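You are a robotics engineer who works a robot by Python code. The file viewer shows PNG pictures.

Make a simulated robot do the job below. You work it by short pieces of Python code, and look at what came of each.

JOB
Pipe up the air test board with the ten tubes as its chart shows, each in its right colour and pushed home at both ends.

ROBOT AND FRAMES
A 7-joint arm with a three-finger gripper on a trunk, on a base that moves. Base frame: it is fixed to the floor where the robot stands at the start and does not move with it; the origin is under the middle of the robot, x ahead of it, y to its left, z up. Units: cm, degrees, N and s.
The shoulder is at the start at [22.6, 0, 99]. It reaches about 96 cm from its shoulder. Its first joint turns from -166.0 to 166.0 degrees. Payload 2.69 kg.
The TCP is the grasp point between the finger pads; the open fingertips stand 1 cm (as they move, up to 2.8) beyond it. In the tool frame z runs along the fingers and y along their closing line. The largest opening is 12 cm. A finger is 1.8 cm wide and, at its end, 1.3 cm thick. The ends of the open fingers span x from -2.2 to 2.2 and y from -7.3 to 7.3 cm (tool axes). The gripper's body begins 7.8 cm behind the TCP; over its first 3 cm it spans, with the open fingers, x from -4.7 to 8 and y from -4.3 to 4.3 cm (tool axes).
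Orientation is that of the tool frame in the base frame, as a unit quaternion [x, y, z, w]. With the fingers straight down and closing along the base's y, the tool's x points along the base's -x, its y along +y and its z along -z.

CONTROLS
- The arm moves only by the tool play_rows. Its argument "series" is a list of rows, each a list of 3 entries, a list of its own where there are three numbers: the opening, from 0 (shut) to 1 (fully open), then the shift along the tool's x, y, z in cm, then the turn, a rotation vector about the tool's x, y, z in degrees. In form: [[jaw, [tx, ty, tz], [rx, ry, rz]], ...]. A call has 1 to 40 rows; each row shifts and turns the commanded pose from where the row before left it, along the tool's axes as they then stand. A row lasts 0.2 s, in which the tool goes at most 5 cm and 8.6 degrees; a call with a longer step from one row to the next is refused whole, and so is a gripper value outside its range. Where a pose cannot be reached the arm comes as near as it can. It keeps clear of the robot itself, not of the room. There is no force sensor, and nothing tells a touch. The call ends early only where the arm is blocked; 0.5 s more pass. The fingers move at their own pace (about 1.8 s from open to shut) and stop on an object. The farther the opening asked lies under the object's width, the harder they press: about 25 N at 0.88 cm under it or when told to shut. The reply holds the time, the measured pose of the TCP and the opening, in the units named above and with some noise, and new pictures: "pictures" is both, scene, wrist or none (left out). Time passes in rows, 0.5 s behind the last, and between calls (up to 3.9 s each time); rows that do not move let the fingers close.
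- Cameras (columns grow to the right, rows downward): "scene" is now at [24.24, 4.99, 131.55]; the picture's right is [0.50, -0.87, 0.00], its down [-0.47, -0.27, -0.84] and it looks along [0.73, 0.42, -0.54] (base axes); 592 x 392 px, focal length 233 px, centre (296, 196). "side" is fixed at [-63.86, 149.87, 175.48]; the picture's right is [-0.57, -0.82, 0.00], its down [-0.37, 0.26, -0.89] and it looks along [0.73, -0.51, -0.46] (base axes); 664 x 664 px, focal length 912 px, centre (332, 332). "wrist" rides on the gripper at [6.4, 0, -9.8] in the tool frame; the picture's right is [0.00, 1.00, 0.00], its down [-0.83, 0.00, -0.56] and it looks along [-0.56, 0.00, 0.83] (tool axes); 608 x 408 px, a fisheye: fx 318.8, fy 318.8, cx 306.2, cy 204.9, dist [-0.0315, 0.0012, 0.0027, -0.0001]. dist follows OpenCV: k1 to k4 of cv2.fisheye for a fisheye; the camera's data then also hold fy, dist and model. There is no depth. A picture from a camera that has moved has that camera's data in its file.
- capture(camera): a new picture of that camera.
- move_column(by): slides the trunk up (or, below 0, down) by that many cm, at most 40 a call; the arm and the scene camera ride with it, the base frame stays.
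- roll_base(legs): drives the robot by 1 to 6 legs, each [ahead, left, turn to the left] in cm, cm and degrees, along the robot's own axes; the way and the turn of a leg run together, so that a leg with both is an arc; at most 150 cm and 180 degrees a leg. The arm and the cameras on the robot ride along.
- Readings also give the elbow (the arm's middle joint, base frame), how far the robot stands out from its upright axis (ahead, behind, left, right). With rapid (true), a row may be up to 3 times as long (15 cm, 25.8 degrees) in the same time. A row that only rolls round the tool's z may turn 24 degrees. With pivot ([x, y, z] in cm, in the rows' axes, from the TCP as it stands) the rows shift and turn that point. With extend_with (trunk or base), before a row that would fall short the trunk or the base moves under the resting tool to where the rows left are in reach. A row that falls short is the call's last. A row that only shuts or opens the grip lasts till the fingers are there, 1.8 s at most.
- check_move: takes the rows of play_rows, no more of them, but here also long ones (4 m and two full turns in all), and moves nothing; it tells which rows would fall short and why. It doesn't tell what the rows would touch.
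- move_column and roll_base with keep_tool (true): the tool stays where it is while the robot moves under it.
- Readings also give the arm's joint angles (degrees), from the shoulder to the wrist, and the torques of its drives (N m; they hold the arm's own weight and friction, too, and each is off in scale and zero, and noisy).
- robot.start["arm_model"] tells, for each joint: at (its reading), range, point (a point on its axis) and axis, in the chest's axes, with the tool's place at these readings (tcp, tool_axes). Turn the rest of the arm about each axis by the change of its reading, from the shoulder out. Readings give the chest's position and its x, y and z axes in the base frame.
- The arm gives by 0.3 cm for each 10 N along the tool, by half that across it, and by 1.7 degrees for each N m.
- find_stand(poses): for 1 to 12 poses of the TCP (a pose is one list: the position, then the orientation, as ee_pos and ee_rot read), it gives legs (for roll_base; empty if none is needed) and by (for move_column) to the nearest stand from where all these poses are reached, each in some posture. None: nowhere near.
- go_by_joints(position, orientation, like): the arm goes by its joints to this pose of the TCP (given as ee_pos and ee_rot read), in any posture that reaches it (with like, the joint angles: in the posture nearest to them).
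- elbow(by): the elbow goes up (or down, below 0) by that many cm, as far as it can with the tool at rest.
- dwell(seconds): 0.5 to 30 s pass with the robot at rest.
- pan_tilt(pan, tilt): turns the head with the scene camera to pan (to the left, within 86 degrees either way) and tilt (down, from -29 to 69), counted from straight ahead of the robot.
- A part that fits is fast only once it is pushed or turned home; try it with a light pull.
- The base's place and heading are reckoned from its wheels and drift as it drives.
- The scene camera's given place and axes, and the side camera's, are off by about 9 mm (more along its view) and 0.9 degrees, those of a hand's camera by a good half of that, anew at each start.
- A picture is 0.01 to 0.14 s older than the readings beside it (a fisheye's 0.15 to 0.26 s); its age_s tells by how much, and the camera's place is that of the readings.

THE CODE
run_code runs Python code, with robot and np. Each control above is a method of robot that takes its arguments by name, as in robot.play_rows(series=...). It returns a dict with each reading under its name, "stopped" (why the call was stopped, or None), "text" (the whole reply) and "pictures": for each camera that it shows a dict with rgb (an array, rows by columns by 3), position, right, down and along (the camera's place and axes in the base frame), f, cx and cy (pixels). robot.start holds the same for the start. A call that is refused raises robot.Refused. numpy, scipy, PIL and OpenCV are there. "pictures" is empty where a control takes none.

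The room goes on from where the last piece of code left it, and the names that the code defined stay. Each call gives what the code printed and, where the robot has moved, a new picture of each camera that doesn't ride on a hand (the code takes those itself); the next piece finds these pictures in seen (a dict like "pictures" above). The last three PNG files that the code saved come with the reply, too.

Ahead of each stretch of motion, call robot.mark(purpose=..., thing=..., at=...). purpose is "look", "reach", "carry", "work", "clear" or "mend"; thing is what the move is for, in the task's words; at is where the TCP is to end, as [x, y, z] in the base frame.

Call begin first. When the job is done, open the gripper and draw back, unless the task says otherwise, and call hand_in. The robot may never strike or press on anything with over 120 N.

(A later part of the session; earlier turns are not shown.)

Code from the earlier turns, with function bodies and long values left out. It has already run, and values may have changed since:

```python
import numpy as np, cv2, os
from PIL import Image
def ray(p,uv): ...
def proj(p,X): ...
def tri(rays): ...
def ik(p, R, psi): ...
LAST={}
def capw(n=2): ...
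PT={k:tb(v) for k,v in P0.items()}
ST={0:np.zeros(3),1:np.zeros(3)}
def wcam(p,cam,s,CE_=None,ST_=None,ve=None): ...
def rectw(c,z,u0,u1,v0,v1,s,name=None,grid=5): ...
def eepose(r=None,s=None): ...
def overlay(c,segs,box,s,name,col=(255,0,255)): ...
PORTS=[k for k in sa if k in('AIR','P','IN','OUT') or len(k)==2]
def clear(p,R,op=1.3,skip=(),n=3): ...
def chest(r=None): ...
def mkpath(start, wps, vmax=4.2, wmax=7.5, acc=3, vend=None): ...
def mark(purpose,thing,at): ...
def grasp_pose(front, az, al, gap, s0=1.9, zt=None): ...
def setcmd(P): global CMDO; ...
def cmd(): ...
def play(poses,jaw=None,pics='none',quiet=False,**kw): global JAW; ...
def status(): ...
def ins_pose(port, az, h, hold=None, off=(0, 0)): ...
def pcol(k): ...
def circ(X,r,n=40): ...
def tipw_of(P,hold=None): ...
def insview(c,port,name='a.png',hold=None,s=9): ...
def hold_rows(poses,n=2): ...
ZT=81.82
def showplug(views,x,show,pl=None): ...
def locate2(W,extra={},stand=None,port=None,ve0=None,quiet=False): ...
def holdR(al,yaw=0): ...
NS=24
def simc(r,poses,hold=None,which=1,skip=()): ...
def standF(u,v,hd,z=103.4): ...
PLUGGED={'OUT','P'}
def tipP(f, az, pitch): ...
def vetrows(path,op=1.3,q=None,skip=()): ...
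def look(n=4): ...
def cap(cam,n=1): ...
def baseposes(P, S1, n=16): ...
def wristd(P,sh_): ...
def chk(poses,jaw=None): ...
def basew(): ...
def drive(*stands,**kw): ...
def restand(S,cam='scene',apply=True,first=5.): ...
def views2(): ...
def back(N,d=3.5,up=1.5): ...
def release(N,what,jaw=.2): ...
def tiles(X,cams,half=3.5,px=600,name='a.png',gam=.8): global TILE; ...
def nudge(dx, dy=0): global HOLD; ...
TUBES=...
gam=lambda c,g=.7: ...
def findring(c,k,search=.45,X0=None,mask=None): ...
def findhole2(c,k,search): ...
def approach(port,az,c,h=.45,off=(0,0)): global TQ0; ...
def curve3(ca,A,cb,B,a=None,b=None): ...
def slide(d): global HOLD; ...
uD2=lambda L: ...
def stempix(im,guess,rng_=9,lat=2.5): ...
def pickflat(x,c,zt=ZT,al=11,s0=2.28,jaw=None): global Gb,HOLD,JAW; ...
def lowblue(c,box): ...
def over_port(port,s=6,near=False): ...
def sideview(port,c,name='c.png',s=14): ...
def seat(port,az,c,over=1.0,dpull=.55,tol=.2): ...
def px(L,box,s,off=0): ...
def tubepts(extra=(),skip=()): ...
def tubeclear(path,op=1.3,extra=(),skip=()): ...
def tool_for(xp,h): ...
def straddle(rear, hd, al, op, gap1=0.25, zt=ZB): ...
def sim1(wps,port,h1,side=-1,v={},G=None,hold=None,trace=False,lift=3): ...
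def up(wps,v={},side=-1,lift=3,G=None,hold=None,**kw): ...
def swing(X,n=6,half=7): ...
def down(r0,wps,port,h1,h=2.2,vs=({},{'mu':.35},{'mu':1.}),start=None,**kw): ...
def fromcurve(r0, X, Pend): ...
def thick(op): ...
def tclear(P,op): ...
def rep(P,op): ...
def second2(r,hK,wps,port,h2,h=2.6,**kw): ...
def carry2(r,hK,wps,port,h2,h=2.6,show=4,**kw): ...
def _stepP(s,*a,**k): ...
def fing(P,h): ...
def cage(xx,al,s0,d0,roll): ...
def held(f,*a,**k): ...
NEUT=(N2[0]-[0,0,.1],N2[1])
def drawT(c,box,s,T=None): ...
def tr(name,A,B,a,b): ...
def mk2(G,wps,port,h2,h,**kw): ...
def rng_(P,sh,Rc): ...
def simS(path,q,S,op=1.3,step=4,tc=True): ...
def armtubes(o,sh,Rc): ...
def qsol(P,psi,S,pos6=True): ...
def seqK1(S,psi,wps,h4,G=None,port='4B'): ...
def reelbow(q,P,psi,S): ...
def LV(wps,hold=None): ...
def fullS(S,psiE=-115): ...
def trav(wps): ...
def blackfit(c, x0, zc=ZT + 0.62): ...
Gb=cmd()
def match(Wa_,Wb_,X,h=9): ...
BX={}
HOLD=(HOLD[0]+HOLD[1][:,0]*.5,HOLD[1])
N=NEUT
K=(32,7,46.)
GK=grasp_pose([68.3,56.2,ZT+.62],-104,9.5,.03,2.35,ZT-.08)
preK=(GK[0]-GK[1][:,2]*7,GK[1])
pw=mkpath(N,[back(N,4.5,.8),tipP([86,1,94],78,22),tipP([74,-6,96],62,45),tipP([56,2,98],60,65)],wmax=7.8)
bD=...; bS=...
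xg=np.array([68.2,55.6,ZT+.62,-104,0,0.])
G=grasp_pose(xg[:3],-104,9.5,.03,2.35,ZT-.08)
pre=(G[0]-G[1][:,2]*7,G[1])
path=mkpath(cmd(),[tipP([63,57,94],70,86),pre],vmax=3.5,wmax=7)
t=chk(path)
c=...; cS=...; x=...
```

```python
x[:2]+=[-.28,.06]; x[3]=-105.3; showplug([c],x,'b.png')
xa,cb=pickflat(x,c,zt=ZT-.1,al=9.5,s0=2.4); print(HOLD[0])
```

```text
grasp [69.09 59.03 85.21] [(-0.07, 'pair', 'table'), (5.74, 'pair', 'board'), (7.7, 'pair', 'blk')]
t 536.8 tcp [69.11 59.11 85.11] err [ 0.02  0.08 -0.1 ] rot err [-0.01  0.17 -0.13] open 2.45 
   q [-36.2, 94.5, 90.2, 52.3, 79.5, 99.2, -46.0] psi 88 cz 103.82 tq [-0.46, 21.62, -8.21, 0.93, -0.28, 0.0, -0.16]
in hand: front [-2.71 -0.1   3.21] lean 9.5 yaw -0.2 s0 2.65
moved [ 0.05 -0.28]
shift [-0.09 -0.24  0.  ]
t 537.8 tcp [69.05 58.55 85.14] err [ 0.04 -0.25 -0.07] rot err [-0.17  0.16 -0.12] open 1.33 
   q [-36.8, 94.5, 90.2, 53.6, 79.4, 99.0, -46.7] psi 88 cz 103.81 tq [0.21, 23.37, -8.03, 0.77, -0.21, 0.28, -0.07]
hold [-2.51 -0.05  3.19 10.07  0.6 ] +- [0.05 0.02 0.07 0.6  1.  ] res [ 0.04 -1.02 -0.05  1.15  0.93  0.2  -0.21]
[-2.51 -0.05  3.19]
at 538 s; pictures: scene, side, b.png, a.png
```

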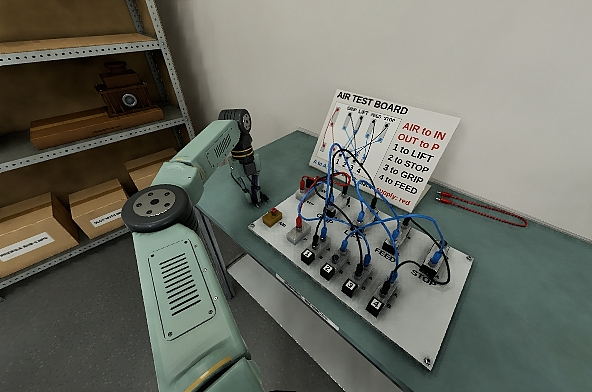

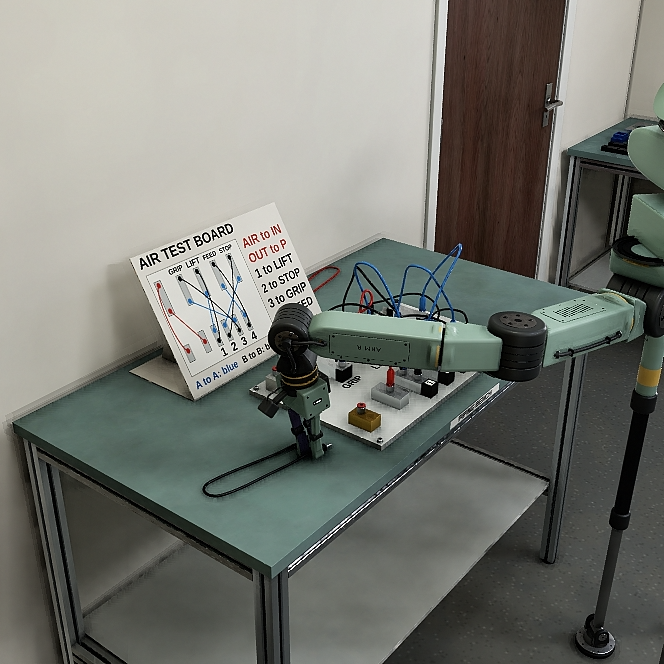

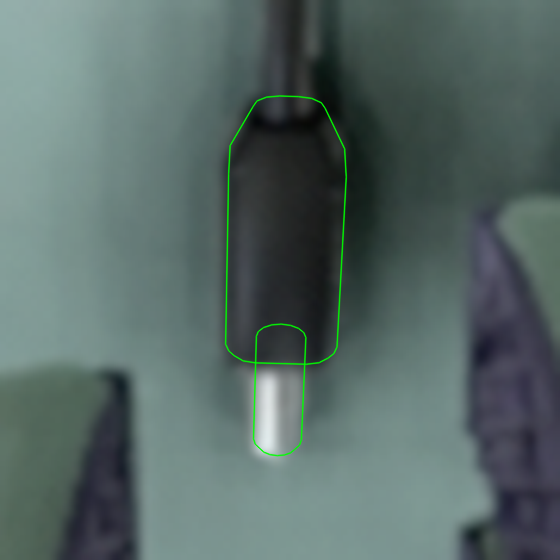

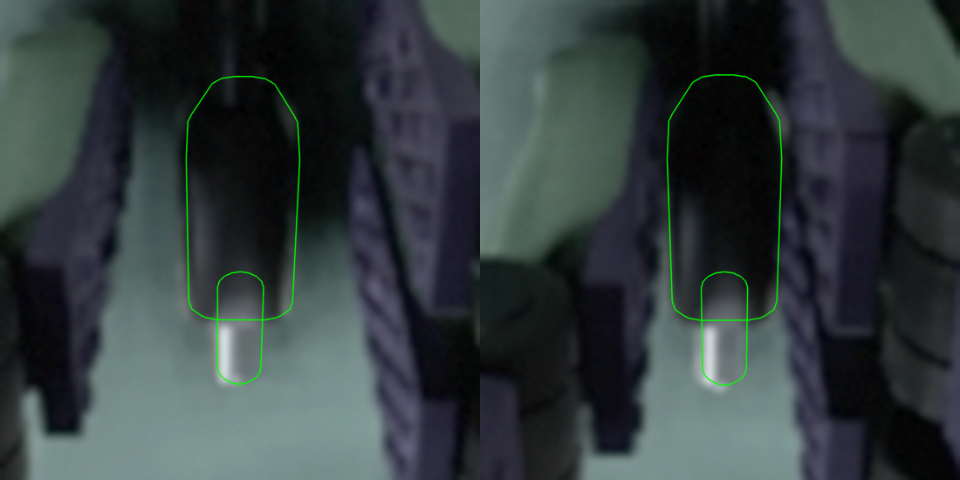

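```python
HOLD=(HOLD[0],holdR(9.6,.5))
wU=[([66,57,98],72,70),([60,56,113],52,40),([52,46,124],32,15)]
pU=mkpath(Gb,[(Gb[0]+[0,0,3],Gb[1])]+LV(wU,HOLD),vmax=3.6,vend=12); o=vetrows(pU); t=chk(pU); print(t); qU=o[-1][0]
rU,_=up(wU,vmax=3.6,vend=12)
if 'every' in t and min(x[2] for x in o)>6:
    mark('carry','black tube end to STOP B',ins_pose('SB',40,-1.5)[0]); play(hold_rows(pU,1),0)
    cS,cD=wcam(cap('scene'),'scene',max(ST)),wcam(cap('side'),'side',0); Image.fromarray(drawT(cS,bS,6)).save('b.png'); Image.fromarray(drawT(cD,bD,7)).save('c.png')
```

```text
end q [-90.  99.  32. 116.  79.  75. -25.] psi 121 min margin 8.3 max step 6 arm (18.1, 'AIR') err 0.01
  rows 23 hand ((0.63, 'pair', 'table'), 0) psi [88, 88, 86, 84, 84, 87, 95, 103, 110, 116, 119, 121]
every row is in reach
  free plug [[73, 58, 82], [73, 57, 82], [73, 57, 82], [72, 56, 82], [72, 56, 82], [72, 58, 83], [70, 58, 86], [65, 58, 87], [63, 54, 89], [62, 52, 91], [61, 50, 92], [61, 50, 92]]
  free end front [60.5 49.1 89.4] az -52 el 88 low 88.1
t 543.1 tcp [ 50.8   45.21 128.99] err [ 0.    0.05 -0.06] rot err [ 0.3   0.   -0.11] open 1.33 
   q [-87.8, 97.6, 30.4, 116.1, 80.9, 78.1, -26.2] psi 124 cz 103.8 tq [-0.7, 12.75, -7.03, -2.86, 0.89, -1.71, -0.12]
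at 544 s; pictures: scene, side, b.png, c.png
```

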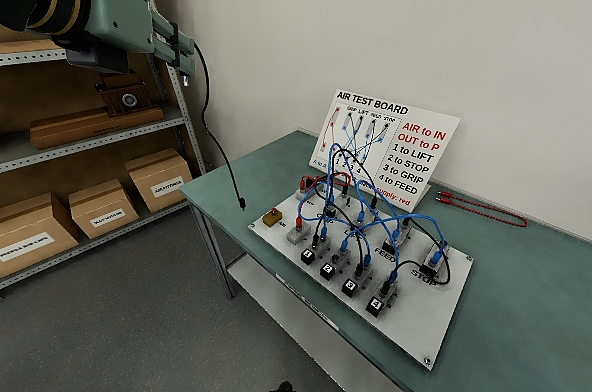

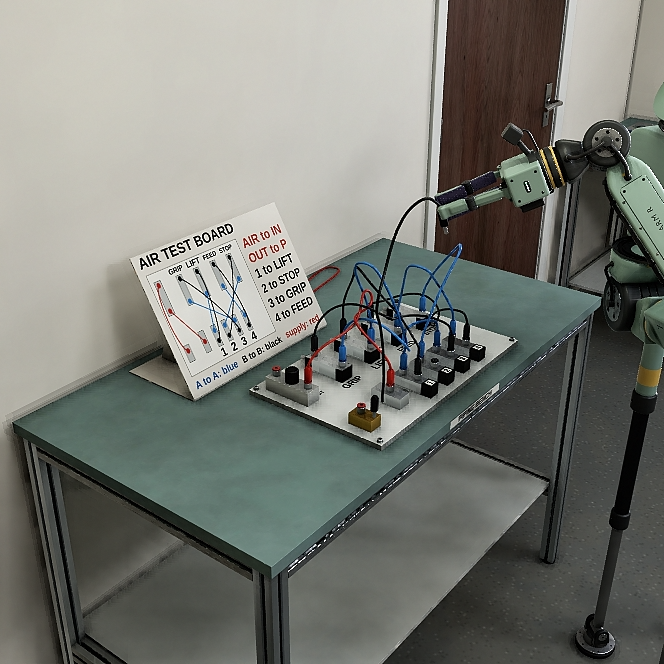

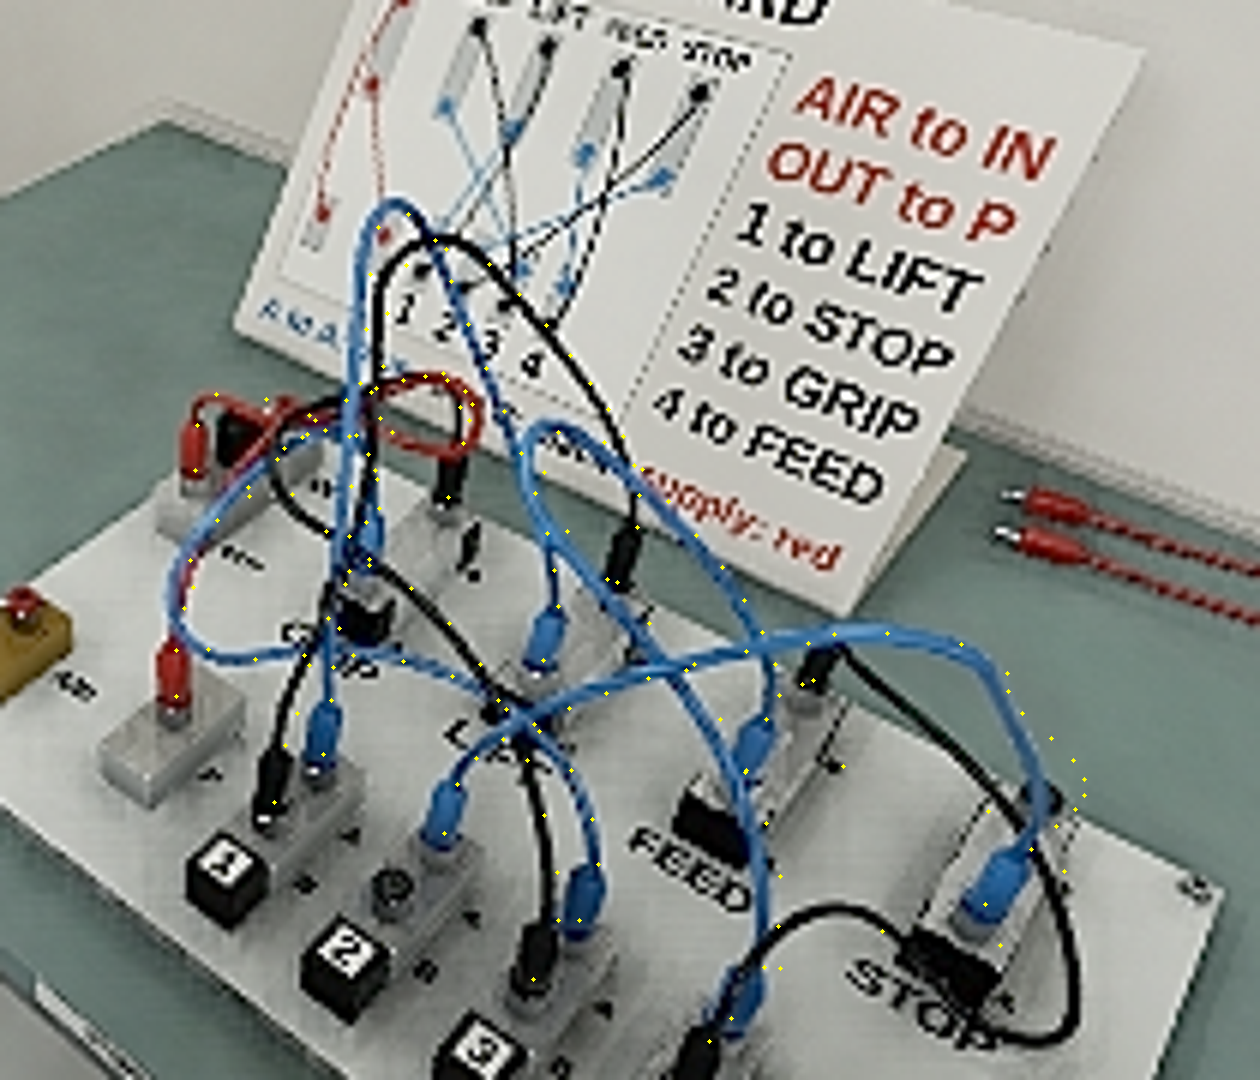

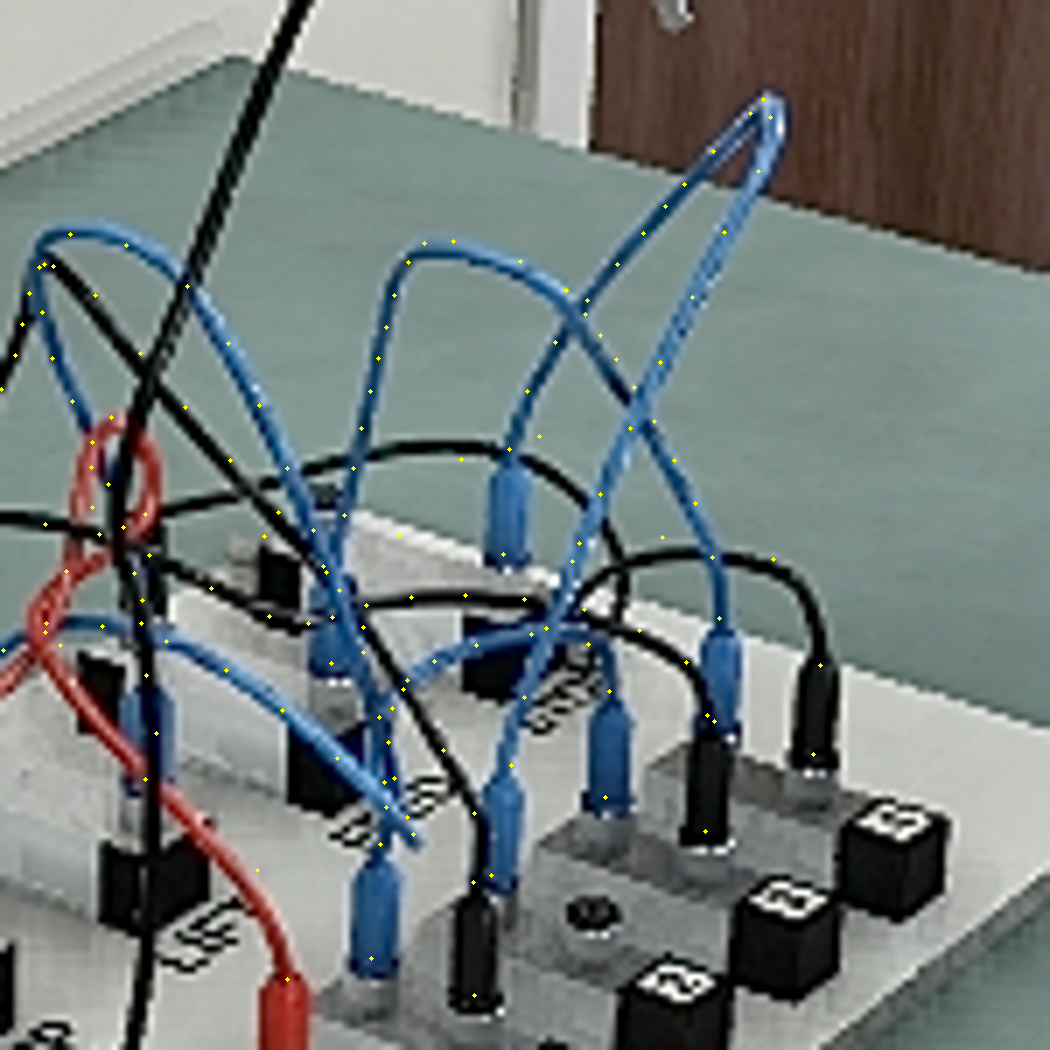

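```python
TUBES['FB']=curve3(cS,px([(835,645),(900,695),(970,765),(1030,850),(1068,940),(1075,1010),(1045,1040),(1000,1030),(940,975),(890,925),(840,908),(780,930),(740,975),(715,1015)],bS,6),cD,px([(150,518),(220,500),(310,470),(400,447),(480,447),(545,465),(600,515),(622,580),(612,640),(585,655),(568,628),(600,575),(680,553),(760,565),(810,610),(820,660)],bD,7),'FB','4B')
print(tri([ray(cS,np.array([242,203.])),ray(cD,np.array([375,403.]))]))
M2=(38,-44,45.5); qU=np.array(LAST['joint angles'])
bp,bb=baseposes(cmd(),M2); r=rU.copy(); r.log=[]; simc(r,bp,HOLD); rM=r; print(tipw_of(bp[-1])[0])
for h,wD in [(40,[([68,-15,123],20,20),([80,-23,114],14,32),([83,-20,106],20,27),([86,-7,97],34,10)]),(55,[([68,-15,123],20,20),([80,-23,114],14,32),([83,-20,106],25,30),([87,-7,97],45,12)])]:
    rS,pD=down(rM,wD,'SB',h,vs=({},{'mu':.25},{'mu':.5}),start=bp[-1],vmax=3.3); q=simS(pD+[ins_pose('SB',h,-1.5)],qU,M2)[-1][0]; print(clear(*ins_pose('SB',h,-1.5),n=4),np.round(rS.pts()[:NS+1:3]).astype(int).tolist())
```

```text
length 40.5 [[87, 15, 90], [84, 10, 91], [80, 5, 91], [79, 2, 87], [78, 5, 85], [75, 8, 89], [71, 10, 92], [66, 11, 91]]
(array([60.47, 50.83, 91.75]), array([0.43, 0.43]))
[ 58.01  -4.84 124.  ]
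   {} free end front [91.2 -7.  82.5] az -116 el -0 (1.6, 'single', 'screws') (-67, 29) apex [101.  15.  84.] leg [96.  2. 82.]
   {'mu': 0.25} free end front [ 89.2 -11.7  82.5] az -121 el -0 (6.4, 'single', 'screws') (-75, 6) apex [104.   8.  84.] leg [95. -3. 82.]
   {'mu': 0.5} free end front [ 87.5 -15.5  82.5] az -122 el -0 (8.5, 'cam', 'screws') (-78, -14) apex [103.   3.  83.] leg [94. -7. 82.]
  end q [  3.  21. -11. 113. 163.  56.  16.] psi -176 min margin 0.7 max step 63 arm (-6.6, 'table') err 3.42
   rows 26 hand ((0.31, 'pair', 'SB'), 25) psi [124, 113, 91, 78, 76, 85, 151] marg [26, 20, 9, 7, 14, 3, 1]
  tubes {'R1': (25.3, 24, 'single'), 'GA': (16.7, 25, 'box'), 'GB': (18.2, 25, 'box'), 'LA': (18.9, 25, 'single'), 'LB': (17.7, 25, 'single'), 'FA': (10.2, 25, 'single'), 'SA': (1.5, 25, 'links'), 'FB': (0.8, 25, 'links')}
   arm-tubes (np.float64(11.9), 24, 'SA')
[(0.31, 'pair', 'SB'), (1.12, 'links', 'SAplug'), (1.67, 'pair', 'cylS'), (2.72, 'links', 'SA')] [[87, 5, 90], [91, 8, 93], [95, 11, 91], [98, 14, 88], [101, 15, 84], [100, 10, 82], [98, 5, 82], [95, 0, 82], [92, -4, 83]]
   {} free end front [91.8 -6.3 82.5] az -111 el -0 (0.95, 'single', 'screws') (-69, 26) apex [100.  16.  84.] leg [96.  3. 82.]
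   {'mu': 0.25} free end front [90.  -9.9 82.5] az -118 el -0 (4.59, 'single', 'screws') (-78, 5) apex [103.  11.  84.] leg [95. -1. 82.]
   {'mu': 0.5} free end front [ 87.8 -15.   82.5] az -120 el -0 (8.32, 'cam', 'screws') (-82, -22) apex [103.   4.  83.] leg [94. -6. 82.]
  end q [ -27.  124.  136.  112.  164.   68. -139.] psi 36 min margin 0.2 max step 18 arm (11.2, 'table') err 2.06
   rows 26 hand ((0.31, 'pair', 'SB'), 25) psi [124, 113, 91, 76, 67, 69, 43] marg [26, 20, 9, 5, 4, 8, 0]
  tubes {'R1': (25.4, 24, 'single'), 'GA': (19.1, 25, 'links'), 'GB': (21.1, 25, 'box'), 'LA': (19.0, 25, 'single'), 'LB': (18.0, 25, 'single'), 'FA': (10.1, 25, 'single'), 'SA': (3.0, 25, 'links'), 'FB': (2.5, 25, 'links')}
   arm-tubes (np.float64(14.7), 25, 'FB')
[(0.31, 'pair', 'SB'), (1.67, 'pair', 'cylS'), (2.59, 'links', 'SAplug'), (3.44, 'links', 'SA')] [[87, 5, 90], [90, 8, 93], [94, 12, 91], [97, 15, 88], [100, 16, 84], [100, 12, 82], [97, 7, 82], [95, 1, 82], [93, -4, 83]]
at 544 s; pictures: none, as the robot has not moved
```

```python
for S in [(38,-44,45.5),(33,-36,45.5),(42,-50,45.5)]:
    sh,Rc=standF(*S); print(S)
    for h in (40,50,60,70,80):
        P=ins_pose('SB',h,0); L=[(psi,q) for psi in range(50,141,15) for q,E,Wr in ik(Rc.T@(P[0]-sh),Rc.T@P[1],psi) if q[5]>0]
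        print('  ',h,'d %.0f'%wristd(P,sh),' '.join('%d:(%d,%d,%d)'%(psi,q[1],q[4],q[5]) for psi,q in L))
```

```text
(38, -44, 45.5)
   40 d 45 50:(116,-173,51) 65:(104,-175,50) 80:(92,-177,49) 95:(80,179,49) 110:(67,176,49) 125:(55,174,50) 140:(43,172,52)
   50 d 45 50:(116,174,63) 65:(104,176,64) 80:(92,178,65) 95:(80,-179,65) 110:(67,-176,64) 125:(55,-174,63) 140:(43,-173,62)
   60 d 46 50:(115,164,74) 65:(104,169,77) 80:(92,175,78) 95:(80,-178,79) 110:(68,-172,78) 125:(55,-167,76) 140:(43,-162,72)
   70 d 48 50:(114,154,83) 65:(104,162,87) 80:(92,171,90) 95:(80,-179,91) 110:(68,-170,90) 125:(56,-161,87) 140:(45,-153,82)
   80 d 51 50:(113,146,91) 65:(103,156,96) 80:(92,167,100) 95:(80,179,101) 110:(69,-168,100) 125:(57,-157,96) 140:(47,-146,91)
(33, -36, 45.5)
   40 d 43 50:(116,177,62) 65:(105,178,63) 80:(93,179,63) 95:(80,-178,63) 110:(67,-177,62) 125:(54,-176,62) 140:(42,-175,61)
   50 d 44 50:(116,166,73) 65:(105,171,76) 80:(93,176,77) 95:(80,-178,77) 110:(67,-173,76) 125:(55,-168,74) 140:(42,-164,71)
   60 d 46 50:(115,156,83) 65:(104,164,87) 80:(92,172,90) 95:(80,-178,90) 110:(68,-170,89) 125:(55,-162,86) 140:(44,-155,82)
   70 d 49 50:(114,147,91) 65:(103,157,96) 80:(92,168,100) 95:(80,-179,101) 110:(68,-168,100) 125:(56,-157,96) 140:(45,-147,91)
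   80 d 53 50:(112,139,97) 65:(102,151,104) 80:(91,164,108) 95:(80,178,110) 110:(69,-167,108) 125:(58,-154,105) 140:(48,-142,99)
(42, -50, 45.5)
   40 d 47 50:(115,-165,42) 65:(104,-170,40) 80:(92,-176,38) 95:(80,176,38) 110:(68,170,40) 125:(56,165,42) 140:(44,161,46)
   50 d 46 50:(115,-179,54) 65:(104,-179,54) 80:(92,-179,54) 95:(80,179,54) 110:(68,179,54) 125:(55,179,54) 140:(44,178,55)
   60 d 47 50:(115,169,66) 65:(104,173,68) 80:(92,176,69) 95:(80,-179,69) 110:(68,-175,68) 125:(56,-171,67) 140:(44,-168,65)
   70 d 49 50:(114,159,76) 65:(103,166,79) 80:(92,173,81) 95:(80,-179,82) 110:(68,-171,81) 125:(56,-164,79) 140:(45,-158,75)
   80 d 51 50:(113,150,84) 65:(103,160,89) 80:(92,169,92) 95:(80,-179,93) 110:(69,-169,92) 125:(57,-159,89) 140:(47,-150,84)
at 544 s; pictures: none, as the robot has not moved
```

```python
for h,wD in [(82,[([68,-14,122],20,25),([80,-22,111],20,50),([85,-19,100],40,55),([89,-9,94],66,28)]),
             (82,[([68,-14,122],20,25),([82,-24,111],10,50),([88,-21,100],35,55),([91,-9,93],62,28)]),
             (78,[([68,-14,122],20,25),([84,-20,111],0,50),([90,-19,99],25,55),([92,-8,93],58,28)])]:
    rS,pD=down(rM,wD,'SB',h,vs=({},{'mu':.25},{'mu':.5}),start=bp[-1],vmax=3.3,wmax=7.8); o=simS(pD+[ins_pose('SB',h,-1.5)],qU,M2,step=2); print(np.round(rS.pts()[:NS+1:3]).astype(int).tolist())
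```

```text
{} free end front [93.2 -2.5 82.5] az -92 el -0 (-0.29, 'single', 'screws') (-67, 33) apex [93. 22. 84.] leg [94.  8. 82.]
   {'mu': 0.25} free end front [89.6 -6.5 82.5] az -117 el -0 (1.8, 'single', 'screws') (-83, 4) apex [100.  16.  84.] leg [94.  3. 82.]
   {'mu': 0.5} free end front [ 86.4 -11.5  82.5] az -123 el -0 (6.87, 'pair', 'screws') (-92, -28) apex [103.   7.  83.] leg [93. -3. 82.]
  end q [ -20.  111.  126.   98.  146.   93. -127.] psi 50 min margin 0.0 max step 9 arm (9.5, 'table') err 0.01
   rows 27 hand ((0.31, 'pair', 'SB'), 26) psi [124, 120, 111, 97, 84, 77, 72, 68, 64, 60, 56, 52, 50, 50] marg [26, 23, 18, 11, 4, 1, 0, 0, 0, 0, 1, 4, 8, 13]
  tubes {'R1': (25.9, 25, 'single'), 'GA': (19.5, 26, 'single'), 'GB': (22.1, 25, 'single'), 'LA': (19.5, 26, 'single'), 'LB': (18.8, 26, 'single'), 'FA': (10.4, 26, 'single'), 'SA': (5.0, 26, 'single'), 'FB': (3.8, 26, 'single')}
   arm-tubes (np.float64(17.4), 26, 'FB')
[[87, 5, 90], [88, 10, 93], [90, 15, 91], [91, 19, 88], [93, 22, 84], [94, 17, 82], [94, 11, 82], [94, 6, 82], [93, 0, 83]]
   {} free end front [93.5 -2.4 82.5] az -91 el -0 (-0.34, 'single', 'screws') (-67, 33) apex [92. 22. 84.] leg [94.  8. 82.]
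   {'mu': 0.25} free end front [90.5 -6.2 82.5] az -110 el -0 (1.33, 'single', 'screws') (-83, 5) apex [100.  16.  84.] leg [94.  3. 82.]
   {'mu': 0.5} free end front [ 87.1 -12.9  82.5] az -121 el -0 (7.99, 'pair', 'screws') (-92, -36) apex [103.   6.  83.] leg [93. -5. 82.]
  end q [ -20.  112.  127.   98.  145.   92. -128.] psi 49 min margin 0.0 max step 9 arm (9.5, 'table') err 0.01
   rows 29 hand ((0.31, 'pair', 'SB'), 28) psi [124, 119, 111, 100, 90, 82, 77, 71, 66, 62, 58, 54, 51, 49, 49] marg [26, 23, 18, 12, 7, 3, 1, 0, 0, 0, 0, 1, 5, 8, 12]
  tubes {'R1': (25.9, 27, 'single'), 'GA': (19.5, 28, 'single'), 'GB': (22.1, 27, 'single'), 'LA': (19.5, 28, 'single'), 'LB': (18.8, 28, 'single'), 'FA': (10.4, 28, 'single'), 'SA': (5.0, 28, 'single'), 'FB': (3.8, 28, 'single')}
   arm-tubes (np.float64(17.4), 28, 'FB')
[[87, 5, 90], [88, 10, 93], [90, 15, 91], [91, 19, 88], [92, 22, 84], [94, 17, 82], [94, 11, 82], [94, 6, 82], [94, 0, 83]]
   {} free end front [91.7 -5.8 82.6] az -105 el -0 (0.72, 'single', 'screws') (-73, 25) apex [98. 18. 83.] leg [95.  4. 82.]
   {'mu': 0.25} free end front [90.7 -6.5 82.5] az -110 el -0 (1.5, 'single', 'screws') (-81, 9) apex [100.  16.  84.] leg [95.  3. 82.]
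   {'mu': 0.5} free end front [ 87.4 -12.5  82.5] az -121 el -0 (7.56, 'pair', 'screws') (-90, -29) apex [103.   7.  83.] leg [93. -4. 82.]
  end q [ -24.  111.  124.  102.  150.   91. -126.] psi 52 min margin 2.6 max step 9 arm (9.4, 'table') err 0.01
   rows 30 hand ((0.31, 'pair', 'SB'), 29) psi [124, 119, 110, 101, 95, 90, 86, 81, 74, 69, 63, 59, 56, 53, 52] marg [26, 22, 18, 13, 9, 7, 7, 7, 6, 5, 3, 3, 5, 8, 10]
  tubes {'R1': (25.8, 28, 'single'), 'GA': (19.5, 29, 'single'), 'GB': (22.1, 28, 'single'), 'LA': (19.4, 29, 'single'), 'LB': (18.7, 29, 'single'), 'FA': (10.4, 29, 'single'), 'SA': (4.9, 29, 'single'), 'FB': (3.8, 29, 'single')}
   arm-tubes (np.float64(16.9), 29, 'FB')
[[87, 5, 90], [89, 9, 93], [93, 13, 91], [95, 16, 87], [98, 18, 83], [98, 13, 82], [96, 8, 82], [94, 2, 82], [92, -3, 83]]
at 544 s; pictures: none, as the robot has not moved
```

```python
M3=(32,-38,45.5)
bp,bb=baseposes(cmd(),M3); r=rU.copy(); r.log=[]; simc(r,bp,HOLD); rM=r; print(tipw_of(bp[-1])[0])
for h,wD in [(68,[([66,-10,124],14,25),([84,-21,112],-5,50),([90,-20,99],18,55),([92,-8,93],48,28)]),
             (70,[([66,-10,124],10,25),([84,-21,112],-10,48),([91,-20,98],12,55),([93,-8,92.5],45,30)])]:
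    rS,pD=down(rM,wD,'SB',h,vs=({},{'mu':.25},{'mu':.5}),start=bp[-1],vmax=3.3,wmax=7.8); o=simS(pD+[ins_pose('SB',h,-1.5)],qU,M3,step=2); print(np.round(rS.pts()[:NS+1:3]).astype(int).tolist())
    print('  free',[np.round(X[NS]).astype(int).tolist() for X in rS.log[:len(pD):2]])
q=o[-1][0]; N_=ins_pose('SB',h,-1.5)
G=grasp_pose([88,-11,ZT+.62],-118,9.5,.03,2.35); p=mkpath(N_,[back(N_),tipP([86,-3,95],62,40),(G[0]-G[1][:,2]*7,G[1]),G],wmax=7.8); qg=simS(p,q,M3)[-1][0]
p=mk2(G,[([80,-10,95],35,65),([71,1,103],10,40),([62,14,100],5,25),([61.5,22,94],8,10)],'2B',10,1.5); simS(p+[ins_pose('2B',10,-1.5)],qg,M3);
```

```text
[ 52.01   1.16 124.  ]
   {} free end front [92.3 -6.7 82.6] az -108 el -0 (1.36, 'single', 'screws') (-74, 20) apex [100.  16.  84.] leg [96.  3. 82.]
   {'mu': 0.25} free end front [91.3 -8.9 82.5] az -111 el -0 (3.46, 'single', 'screws') (-82, 1) apex [102.  13.  84.] leg [96.  0. 82.]
   {'mu': 0.5} free end front [ 88.7 -14.5  82.5] az -117 el -0 (8.21, 'cam', 'screws') (-87, -31) apex [103.   5.  83.] leg [94. -6. 82.]
  end q [ -18.  112.  125.  103.  152.   87. -127.] psi 50 min margin 1.1 max step 10 arm (9.5, 'table') err 0.01
   rows 32 hand ((0.31, 'pair', 'SB'), 31) psi [124, 120, 113, 104, 96, 89, 84, 81, 78, 73, 67, 61, 57, 54, 51, 50] marg [26, 23, 18, 12, 8, 4, 2, 3, 4, 5, 4, 2, 1, 3, 6, 8]
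  tubes {'R1': (25.6, 30, 'single'), 'GA': (19.5, 31, 'single'), 'GB': (22.1, 30, 'single'), 'LA': (19.2, 31, 'single'), 'LB': (18.4, 31, 'single'), 'FA': (10.2, 31, 'single'), 'SA': (4.1, 31, 'links'), 'FB': (3.7, 31, 'single')}
   arm-tubes (np.float64(15.6), 31, 'FB')
[[87, 5, 90], [90, 9, 93], [94, 12, 91], [97, 15, 88], [100, 16, 84], [99, 11, 82], [97, 6, 82], [95, 1, 82], [93, -4, 83]]
  free [[61, 4, 92], [64, 1, 92], [70, -4, 92], [75, -9, 91], [80, -14, 89], [85, -18, 86], [87, -21, 85], [88, -22, 83], [88, -22, 83], [88, -21, 82], [88, -21, 82], [88, -20, 82], [91, -18, 82], [94, -13, 82], [95, -9, 82], [95, -7, 82]]
   {} free end front [92.9 -7.1 82.6] az -105 el -0 (1.82, 'single', 'screws') (-74, 20) apex [100.  16.  84.] leg [96.  3. 82.]
   {'mu': 0.25} free end front [92.  -9.  82.5] az -109 el -0 (3.55, 'single', 'screws') (-83, -1) apex [102.  13.  84.] leg [96.  1. 82.]
   {'mu': 0.5} free end front [ 89.1 -15.3  82.5] az -115 el -0 (8.31, 'cam', 'screws') (-87, -38) apex [103.   5.  83.] leg [94. -6. 82.]
  end q [ -18.  110.  123.  101.  152.   90. -125.] psi 53 min margin 4.5 max step 10 arm (9.4, 'table') err 0.02
   rows 33 hand ((0.31, 'pair', 'SB'), 32) psi [124, 121, 115, 108, 100, 93, 88, 85, 81, 77, 71, 66, 61, 58, 55, 53, 53] marg [26, 23, 19, 14, 10, 7, 5, 6, 7, 8, 7, 5, 5, 6, 8, 10, 12]
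  tubes {'R1': (25.6, 31, 'single'), 'GA': (19.5, 32, 'single'), 'GB': (22.1, 31, 'single'), 'LA': (19.2, 32, 'single'), 'LB': (18.4, 32, 'single'), 'FA': (10.2, 32, 'single'), 'SA': (4.3, 32, 'links'), 'FB': (3.7, 32, 'single')}
   arm-tubes (np.float64(15.9), 32, 'FB')
[[87, 5, 90], [90, 9, 93], [94, 12, 91], [97, 15, 88], [100, 16, 84], [99, 11, 82], [97, 6, 82], [95, 1, 82], [94, -4, 83]]
  free [[61, 4, 92], [64, 1, 92], [70, -5, 92], [75, -10, 91], [80, -14, 89], [85, -19, 86], [87, -22, 85], [88, -22, 83], [88, -22, 83], [88, -22, 82], [88, -22, 82], [89, -22, 82], [91, -20, 82], [94, -16, 82], [96, -12, 82], [96, -9, 82]]
  end q [ -9.  97.  94.  51.  74.  96. -59.] psi 83 min margin 4.4 max step 12 arm (9.7, 'table') err 0.02
   rows 18 hand ((0.03, 'pair', 'table'), 17) psi [53, 57, 68, 79, 83] marg [13, 5, 8, 17, 18]
  tubes {'R1': (30.2, 2, 'single'), 'GA': (21.8, 2, 'single'), 'GB': (24.0, 2, 'single'), 'LA': (23.9, 2, 'single'), 'LB': (23.6, 2, 'single'), 'FA': (14.3, 2, 'single'), 'SA': (5.6, 2, 'single'), 'FB': (5.6, 2, 'single')}
   arm-tubes (np.float64(9.8), 17, 'SA')
  end q [-71.  52.  57.  85.  77.  52.  53.] psi 137 min margin 12.7 max step 10 arm (14.7, 'table') err 0.01
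   rows 23 hand ((0.31, 'pair', '2B'), 22) psi [83, 80, 82, 104, 122, 136] marg [18, 17, 13, 28, 46, 61]
  tubes {'R1': (11.4, 22, 'single'), 'GA': (4.5, 21, 'pair'), 'GB': (2.0, 21, 'pair'), 'LA': (5.3, 21, 'single'), 'LB': (4.0, 21, 'single'), 'FA': (5.6, 17, 'pair'), 'SA': (1.0, 13, 'single'), 'FB': (9.7, 22, 'links')}
   arm-tubes (np.float64(10.2), 0, 'SA')
at 544 s; pictures: none, as the robot has not moved
```

```python
r=drive((31.7,-38.5,45.3))
restand(cap('scene',3)); setcmd(eepose()); print(chest()[0],basew()); status()
cS,cD=views2(); tiles(np.array([64,5,105.]),[cS,cD],26,700,'a.png')
```

```text
legs [[-32.4, -31.1, -0.2]]
stand [-1.32  2.03 -0.71] was [-1.84  1.1  -0.44] ch0:0.83(0.0,0.2) ch1:0.82(0.0,0.1) ch3:0.84(0.0,0.1) ch4:0.76(0.0,0.0) ch5:0.77(0.1,0.0) ch6:0.88(0.0,0.0) ch7:0.85(0.0,-0.1) ch8:0.83(0.0,-0.1) labS:0.88(-0.2,0.6) s_nl:0.82(0.1,-0.2) s_nr:0.71(-0.1,-0.1)
[ 31.4  -37.79 103.7 ] (array([ 15.47, -53.98,   0.  ]), np.float64(45.09368308038306))
t 551.0 tcp [ 50.57   0.03 129.08] err [0. 0. 0.] rot err [-0.  0. -0.] open 1.33 
   q [-87.8, 97.6, 30.4, 116.1, 80.9, 78.1, -26.2] psi 124 cz 103.7 tq [-1.31, 13.57, -6.79, -2.75, 0.91, -1.64, -0.2]
at 553 s; pictures: scene, side, a.png
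```

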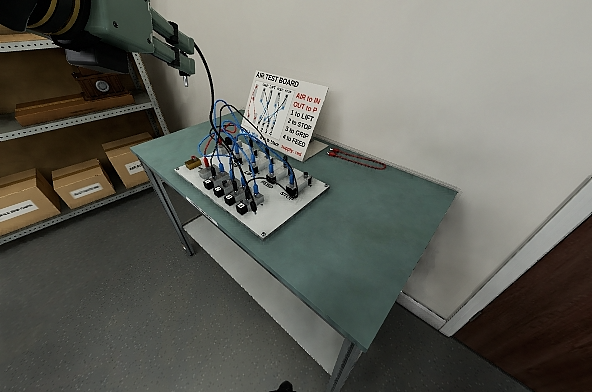

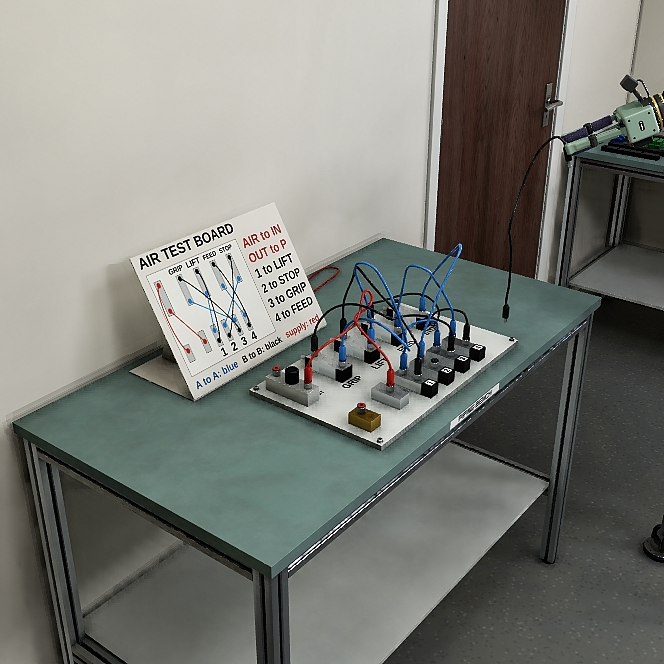

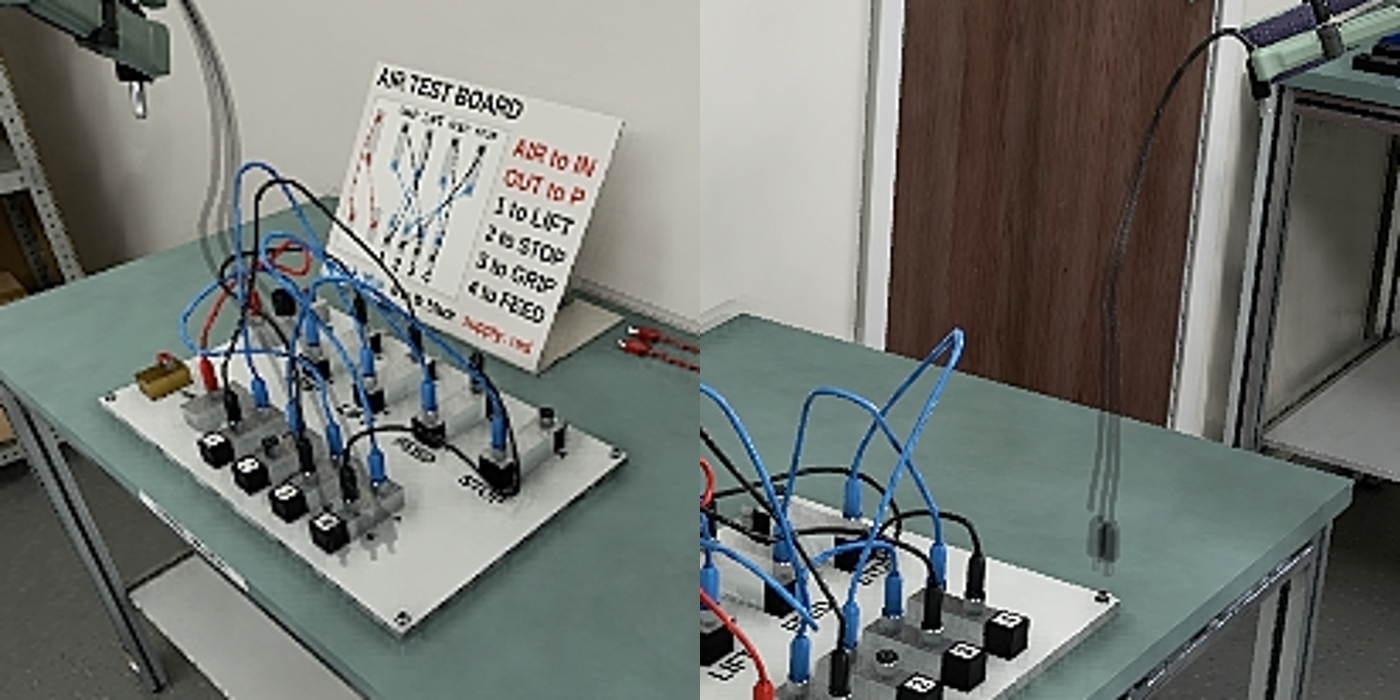

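```python
wD=[([66,-10,124],10,25),([84,-21,112],-10,48),([91,-20,98],12,55),([93,-8,92.5],45,30)]
pD=mkpath(cmd(),LV(wD,HOLD)+[ins_pose('SB',70,2.2)],vmax=3.3,wmax=7.8,vend=5); o=vetrows(pD); tubeclear(pD); t=chk(pD); print(t)
if 'every' in t and min(x[2] for x in o)>3:
    play(hold_rows(pD),0); W=capw(3); c=wcam(W,'wrist',max(ST)); ex={}
    for k in ['SB','2B','AIR','IN']:
        h=findring(c,k,.9) if pcol(k)=='black' else findhole2(c,k,.9)
        print(k,None if h is None else (np.round(h[0],1),round(h[1],2),np.round(h[2][:2],2)))
        if h is not None and h[1]>.75: ex[k]=h[0]
    overlay(gam(c),[circ(PT[k],.8) for k in PORTS],(0,0,608,408),2,'a.png')
```

```text
end q [ -19.  113.  121.  101.  149.   89. -122.] psi 53 min margin 5.2 max step 10 arm (12.9, 'table') err 0.02
  rows 33 hand ((4.01, 'pair', 'SB'), 32) psi [124, 114, 99, 88, 81, 72, 62, 55, 53]
  tubes {'R1': (25.6, 32, 'single'), 'GA': (19.6, 32, 'single'), 'GB': (22.1, 32, 'single'), 'LA': (19.5, 32, 'single'), 'LB': (18.7, 32, 'single'), 'FA': (10.5, 32, 'single'), 'SA': (4.5, 32, 'links'), 'FB': (3.9, 32, 'single')}
every row is in reach
t 563.2 tcp [86.59  3.   94.04] err [0.13 0.11 0.03] rot err [ 0.1  -0.21 -0.12] open 1.33 
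   q [-22.4, 106.8, 113.4, 101.0, 154.7, 92.0, -115.8] psi 62 cz 103.72 tq [-0.87, 18.49, -10.38, -2.22, 1.66, 0.72, -0.17]
SB (array([304., 244.]), 0.93, array([-0.02,  0.18]))
2B (array([ 53.8, 176.8]), 0.17, array([-0.78, -0.45]))
AIR (array([108. ,  89.7]), 0.37, array([0.05, 0.88]))
IN (array([229.6,  57.5]), 0.3, array([0.9, 0. ]))
at 563 s; pictures: scene, side, a.png
```

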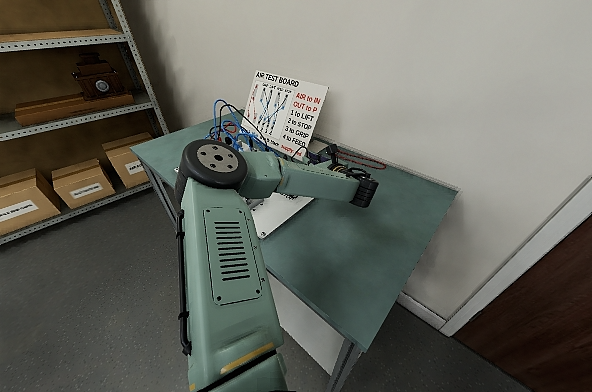

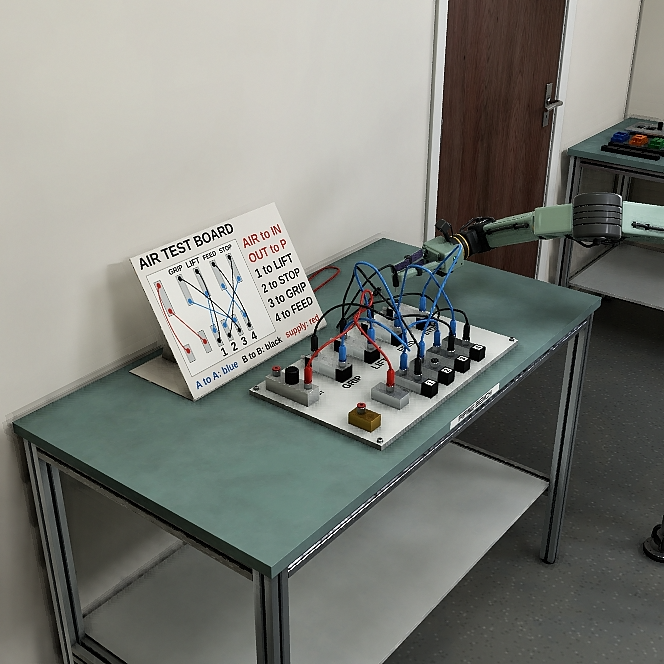

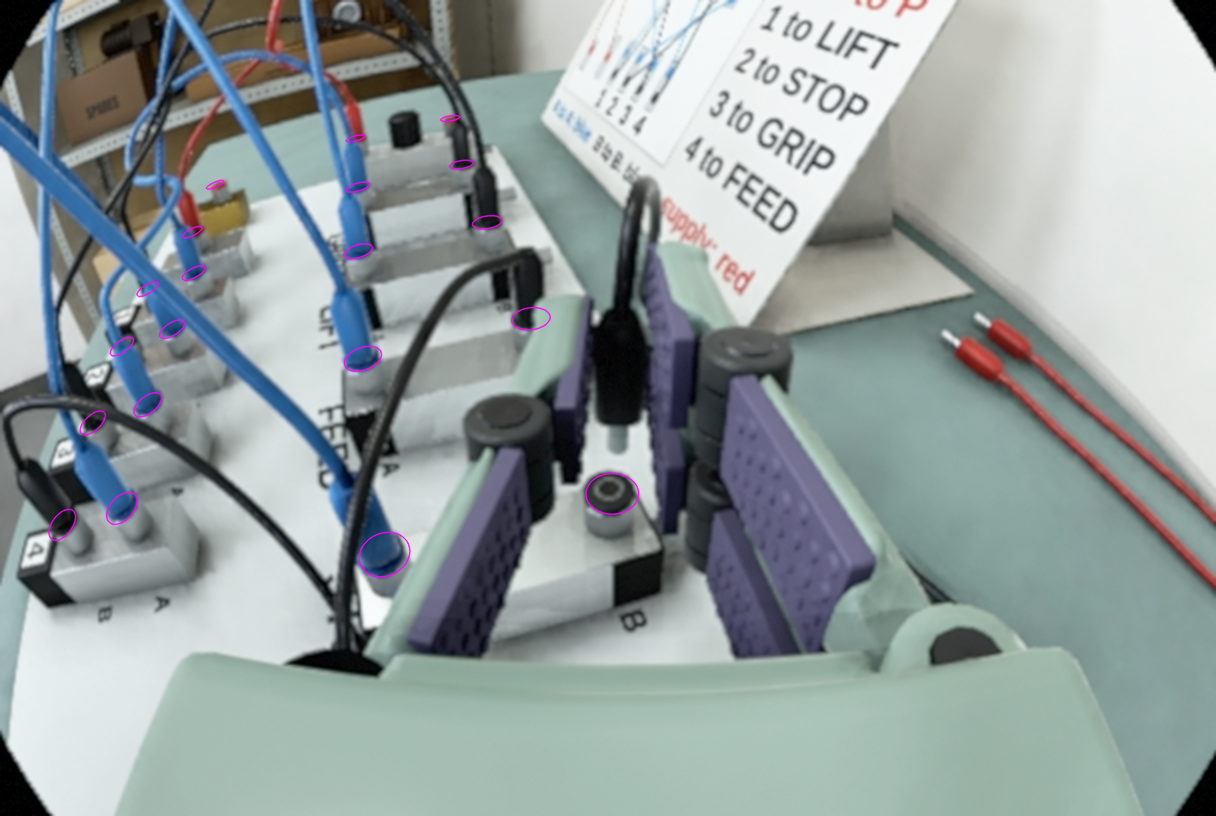

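```python
def ptiles(c,ks,name='a.png',h=20):
    global BX; ims=[]; BX={}
    for k in ks:
        q=np.round(proj(c,PT[k])).astype(int); BX[k]=(q[0]-h,q[1]-h,q[0]+h,q[1]+h); ims.append(overlay(gam(c),[circ(PT[k],.76)],BX[k],8,None))
    n=(len(ims)+1)//2; ims+=[ims[0]*0]*(2*n-len(ims)); Image.fromarray(np.vstack([np.hstack(ims[:n]),np.hstack(ims[n:])])).save(name)
c,o=locate2(W,extra={'SB':ex['SB']},port='SB'); ptiles(c,['AIR','FA','LA','4A','3A','SA','LB','SB'])
insview(gam(c),'SB','b.png',s=6); sideview('SB',c)
```

```text
seen ['SB'] corr [ 0.07  0.1  -0.01 -0.05  0.04 -0.  ] res 0.01
tip rel SB [ 0.26 -0.21  1.98] axis [ 0.   -0.01 -1.  ]
at 563 s; pictures: a.png, b.png, c.png
```

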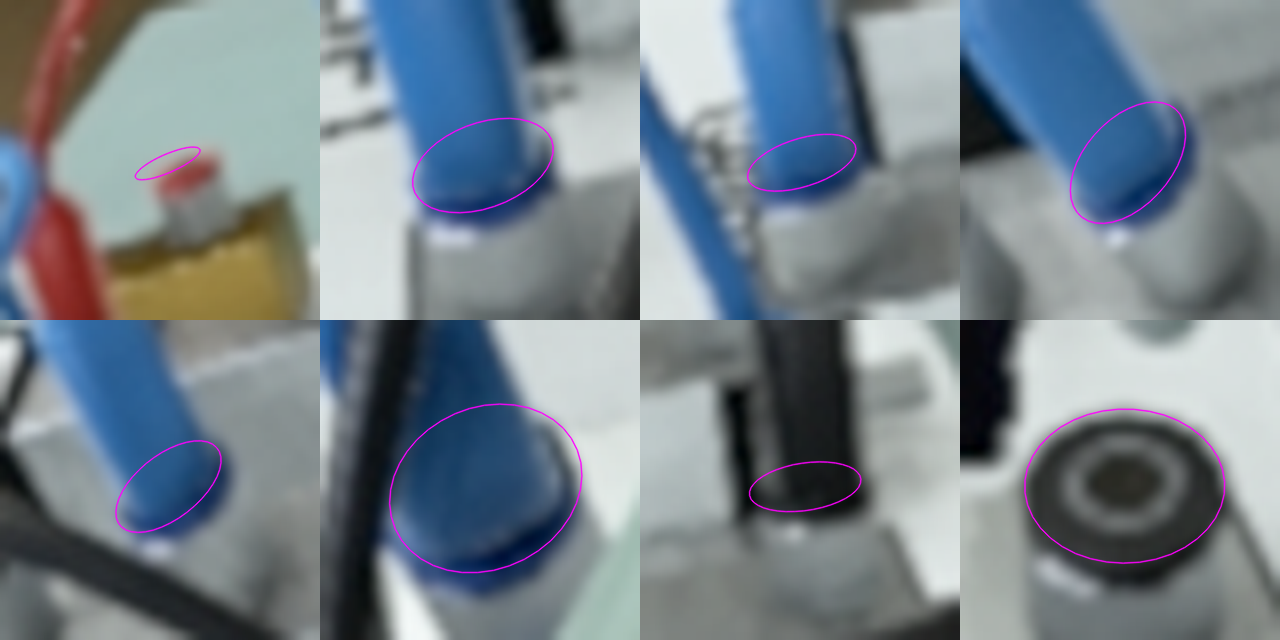

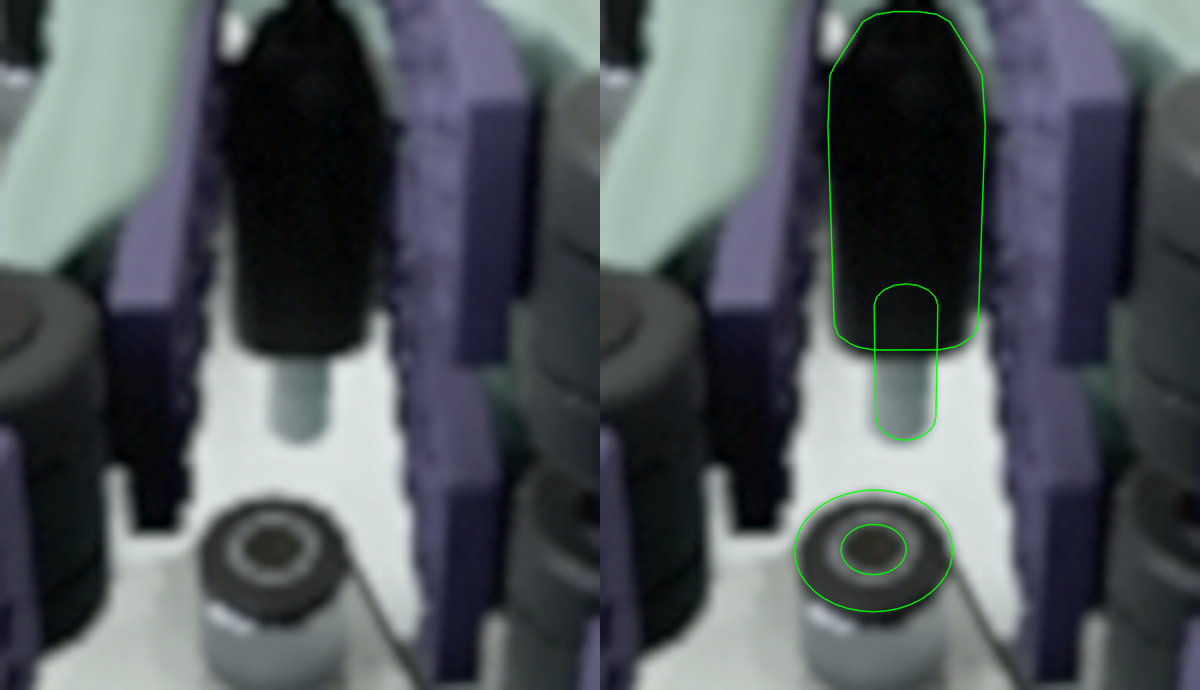

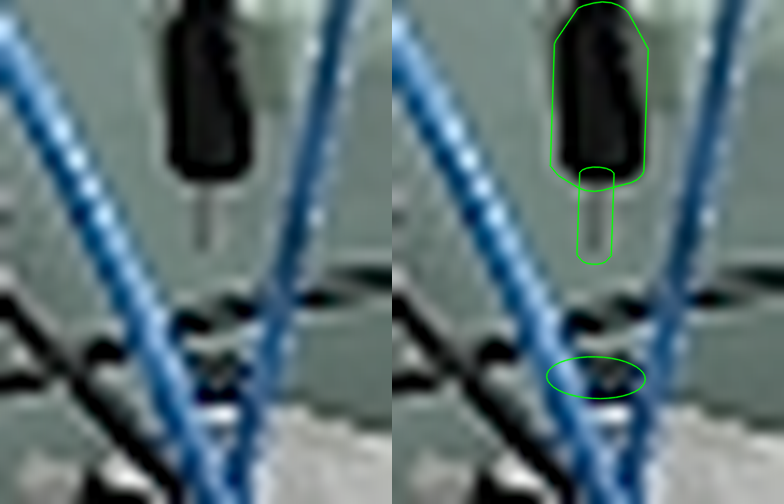

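```python
nudge(-.7,.5); slide(.1)
mark('work','push black tube end home in STOP B',ins_pose('SB',70,-1.5)[0])
W,c,ok=approach('SB',70,c); print(ok); sideview('SB',c); ptiles(c,['AIR','FA','LA','4A','3A','SA','LB','SB'],'b.png')
```

```text
HOLD [-2.47 -0.09  3.09]
home clearance [(0.26, 'pair', 'SB'), (1.62, 'pair', 'cylS'), (3.89, 'links', 'SAplug')]
no marks seen
  SB ncc 0.70 [-0.28  0.1 ]
seen ['SB'] corr [ 0.26 -0.   -0.    0.    0.09 -0.01] res 0.02
tip rel SB [-0.06  0.06  0.38] axis [-0.01  0.   -1.  ]
True
at 565 s; pictures: scene, side, a.png, c.png, b.png
```

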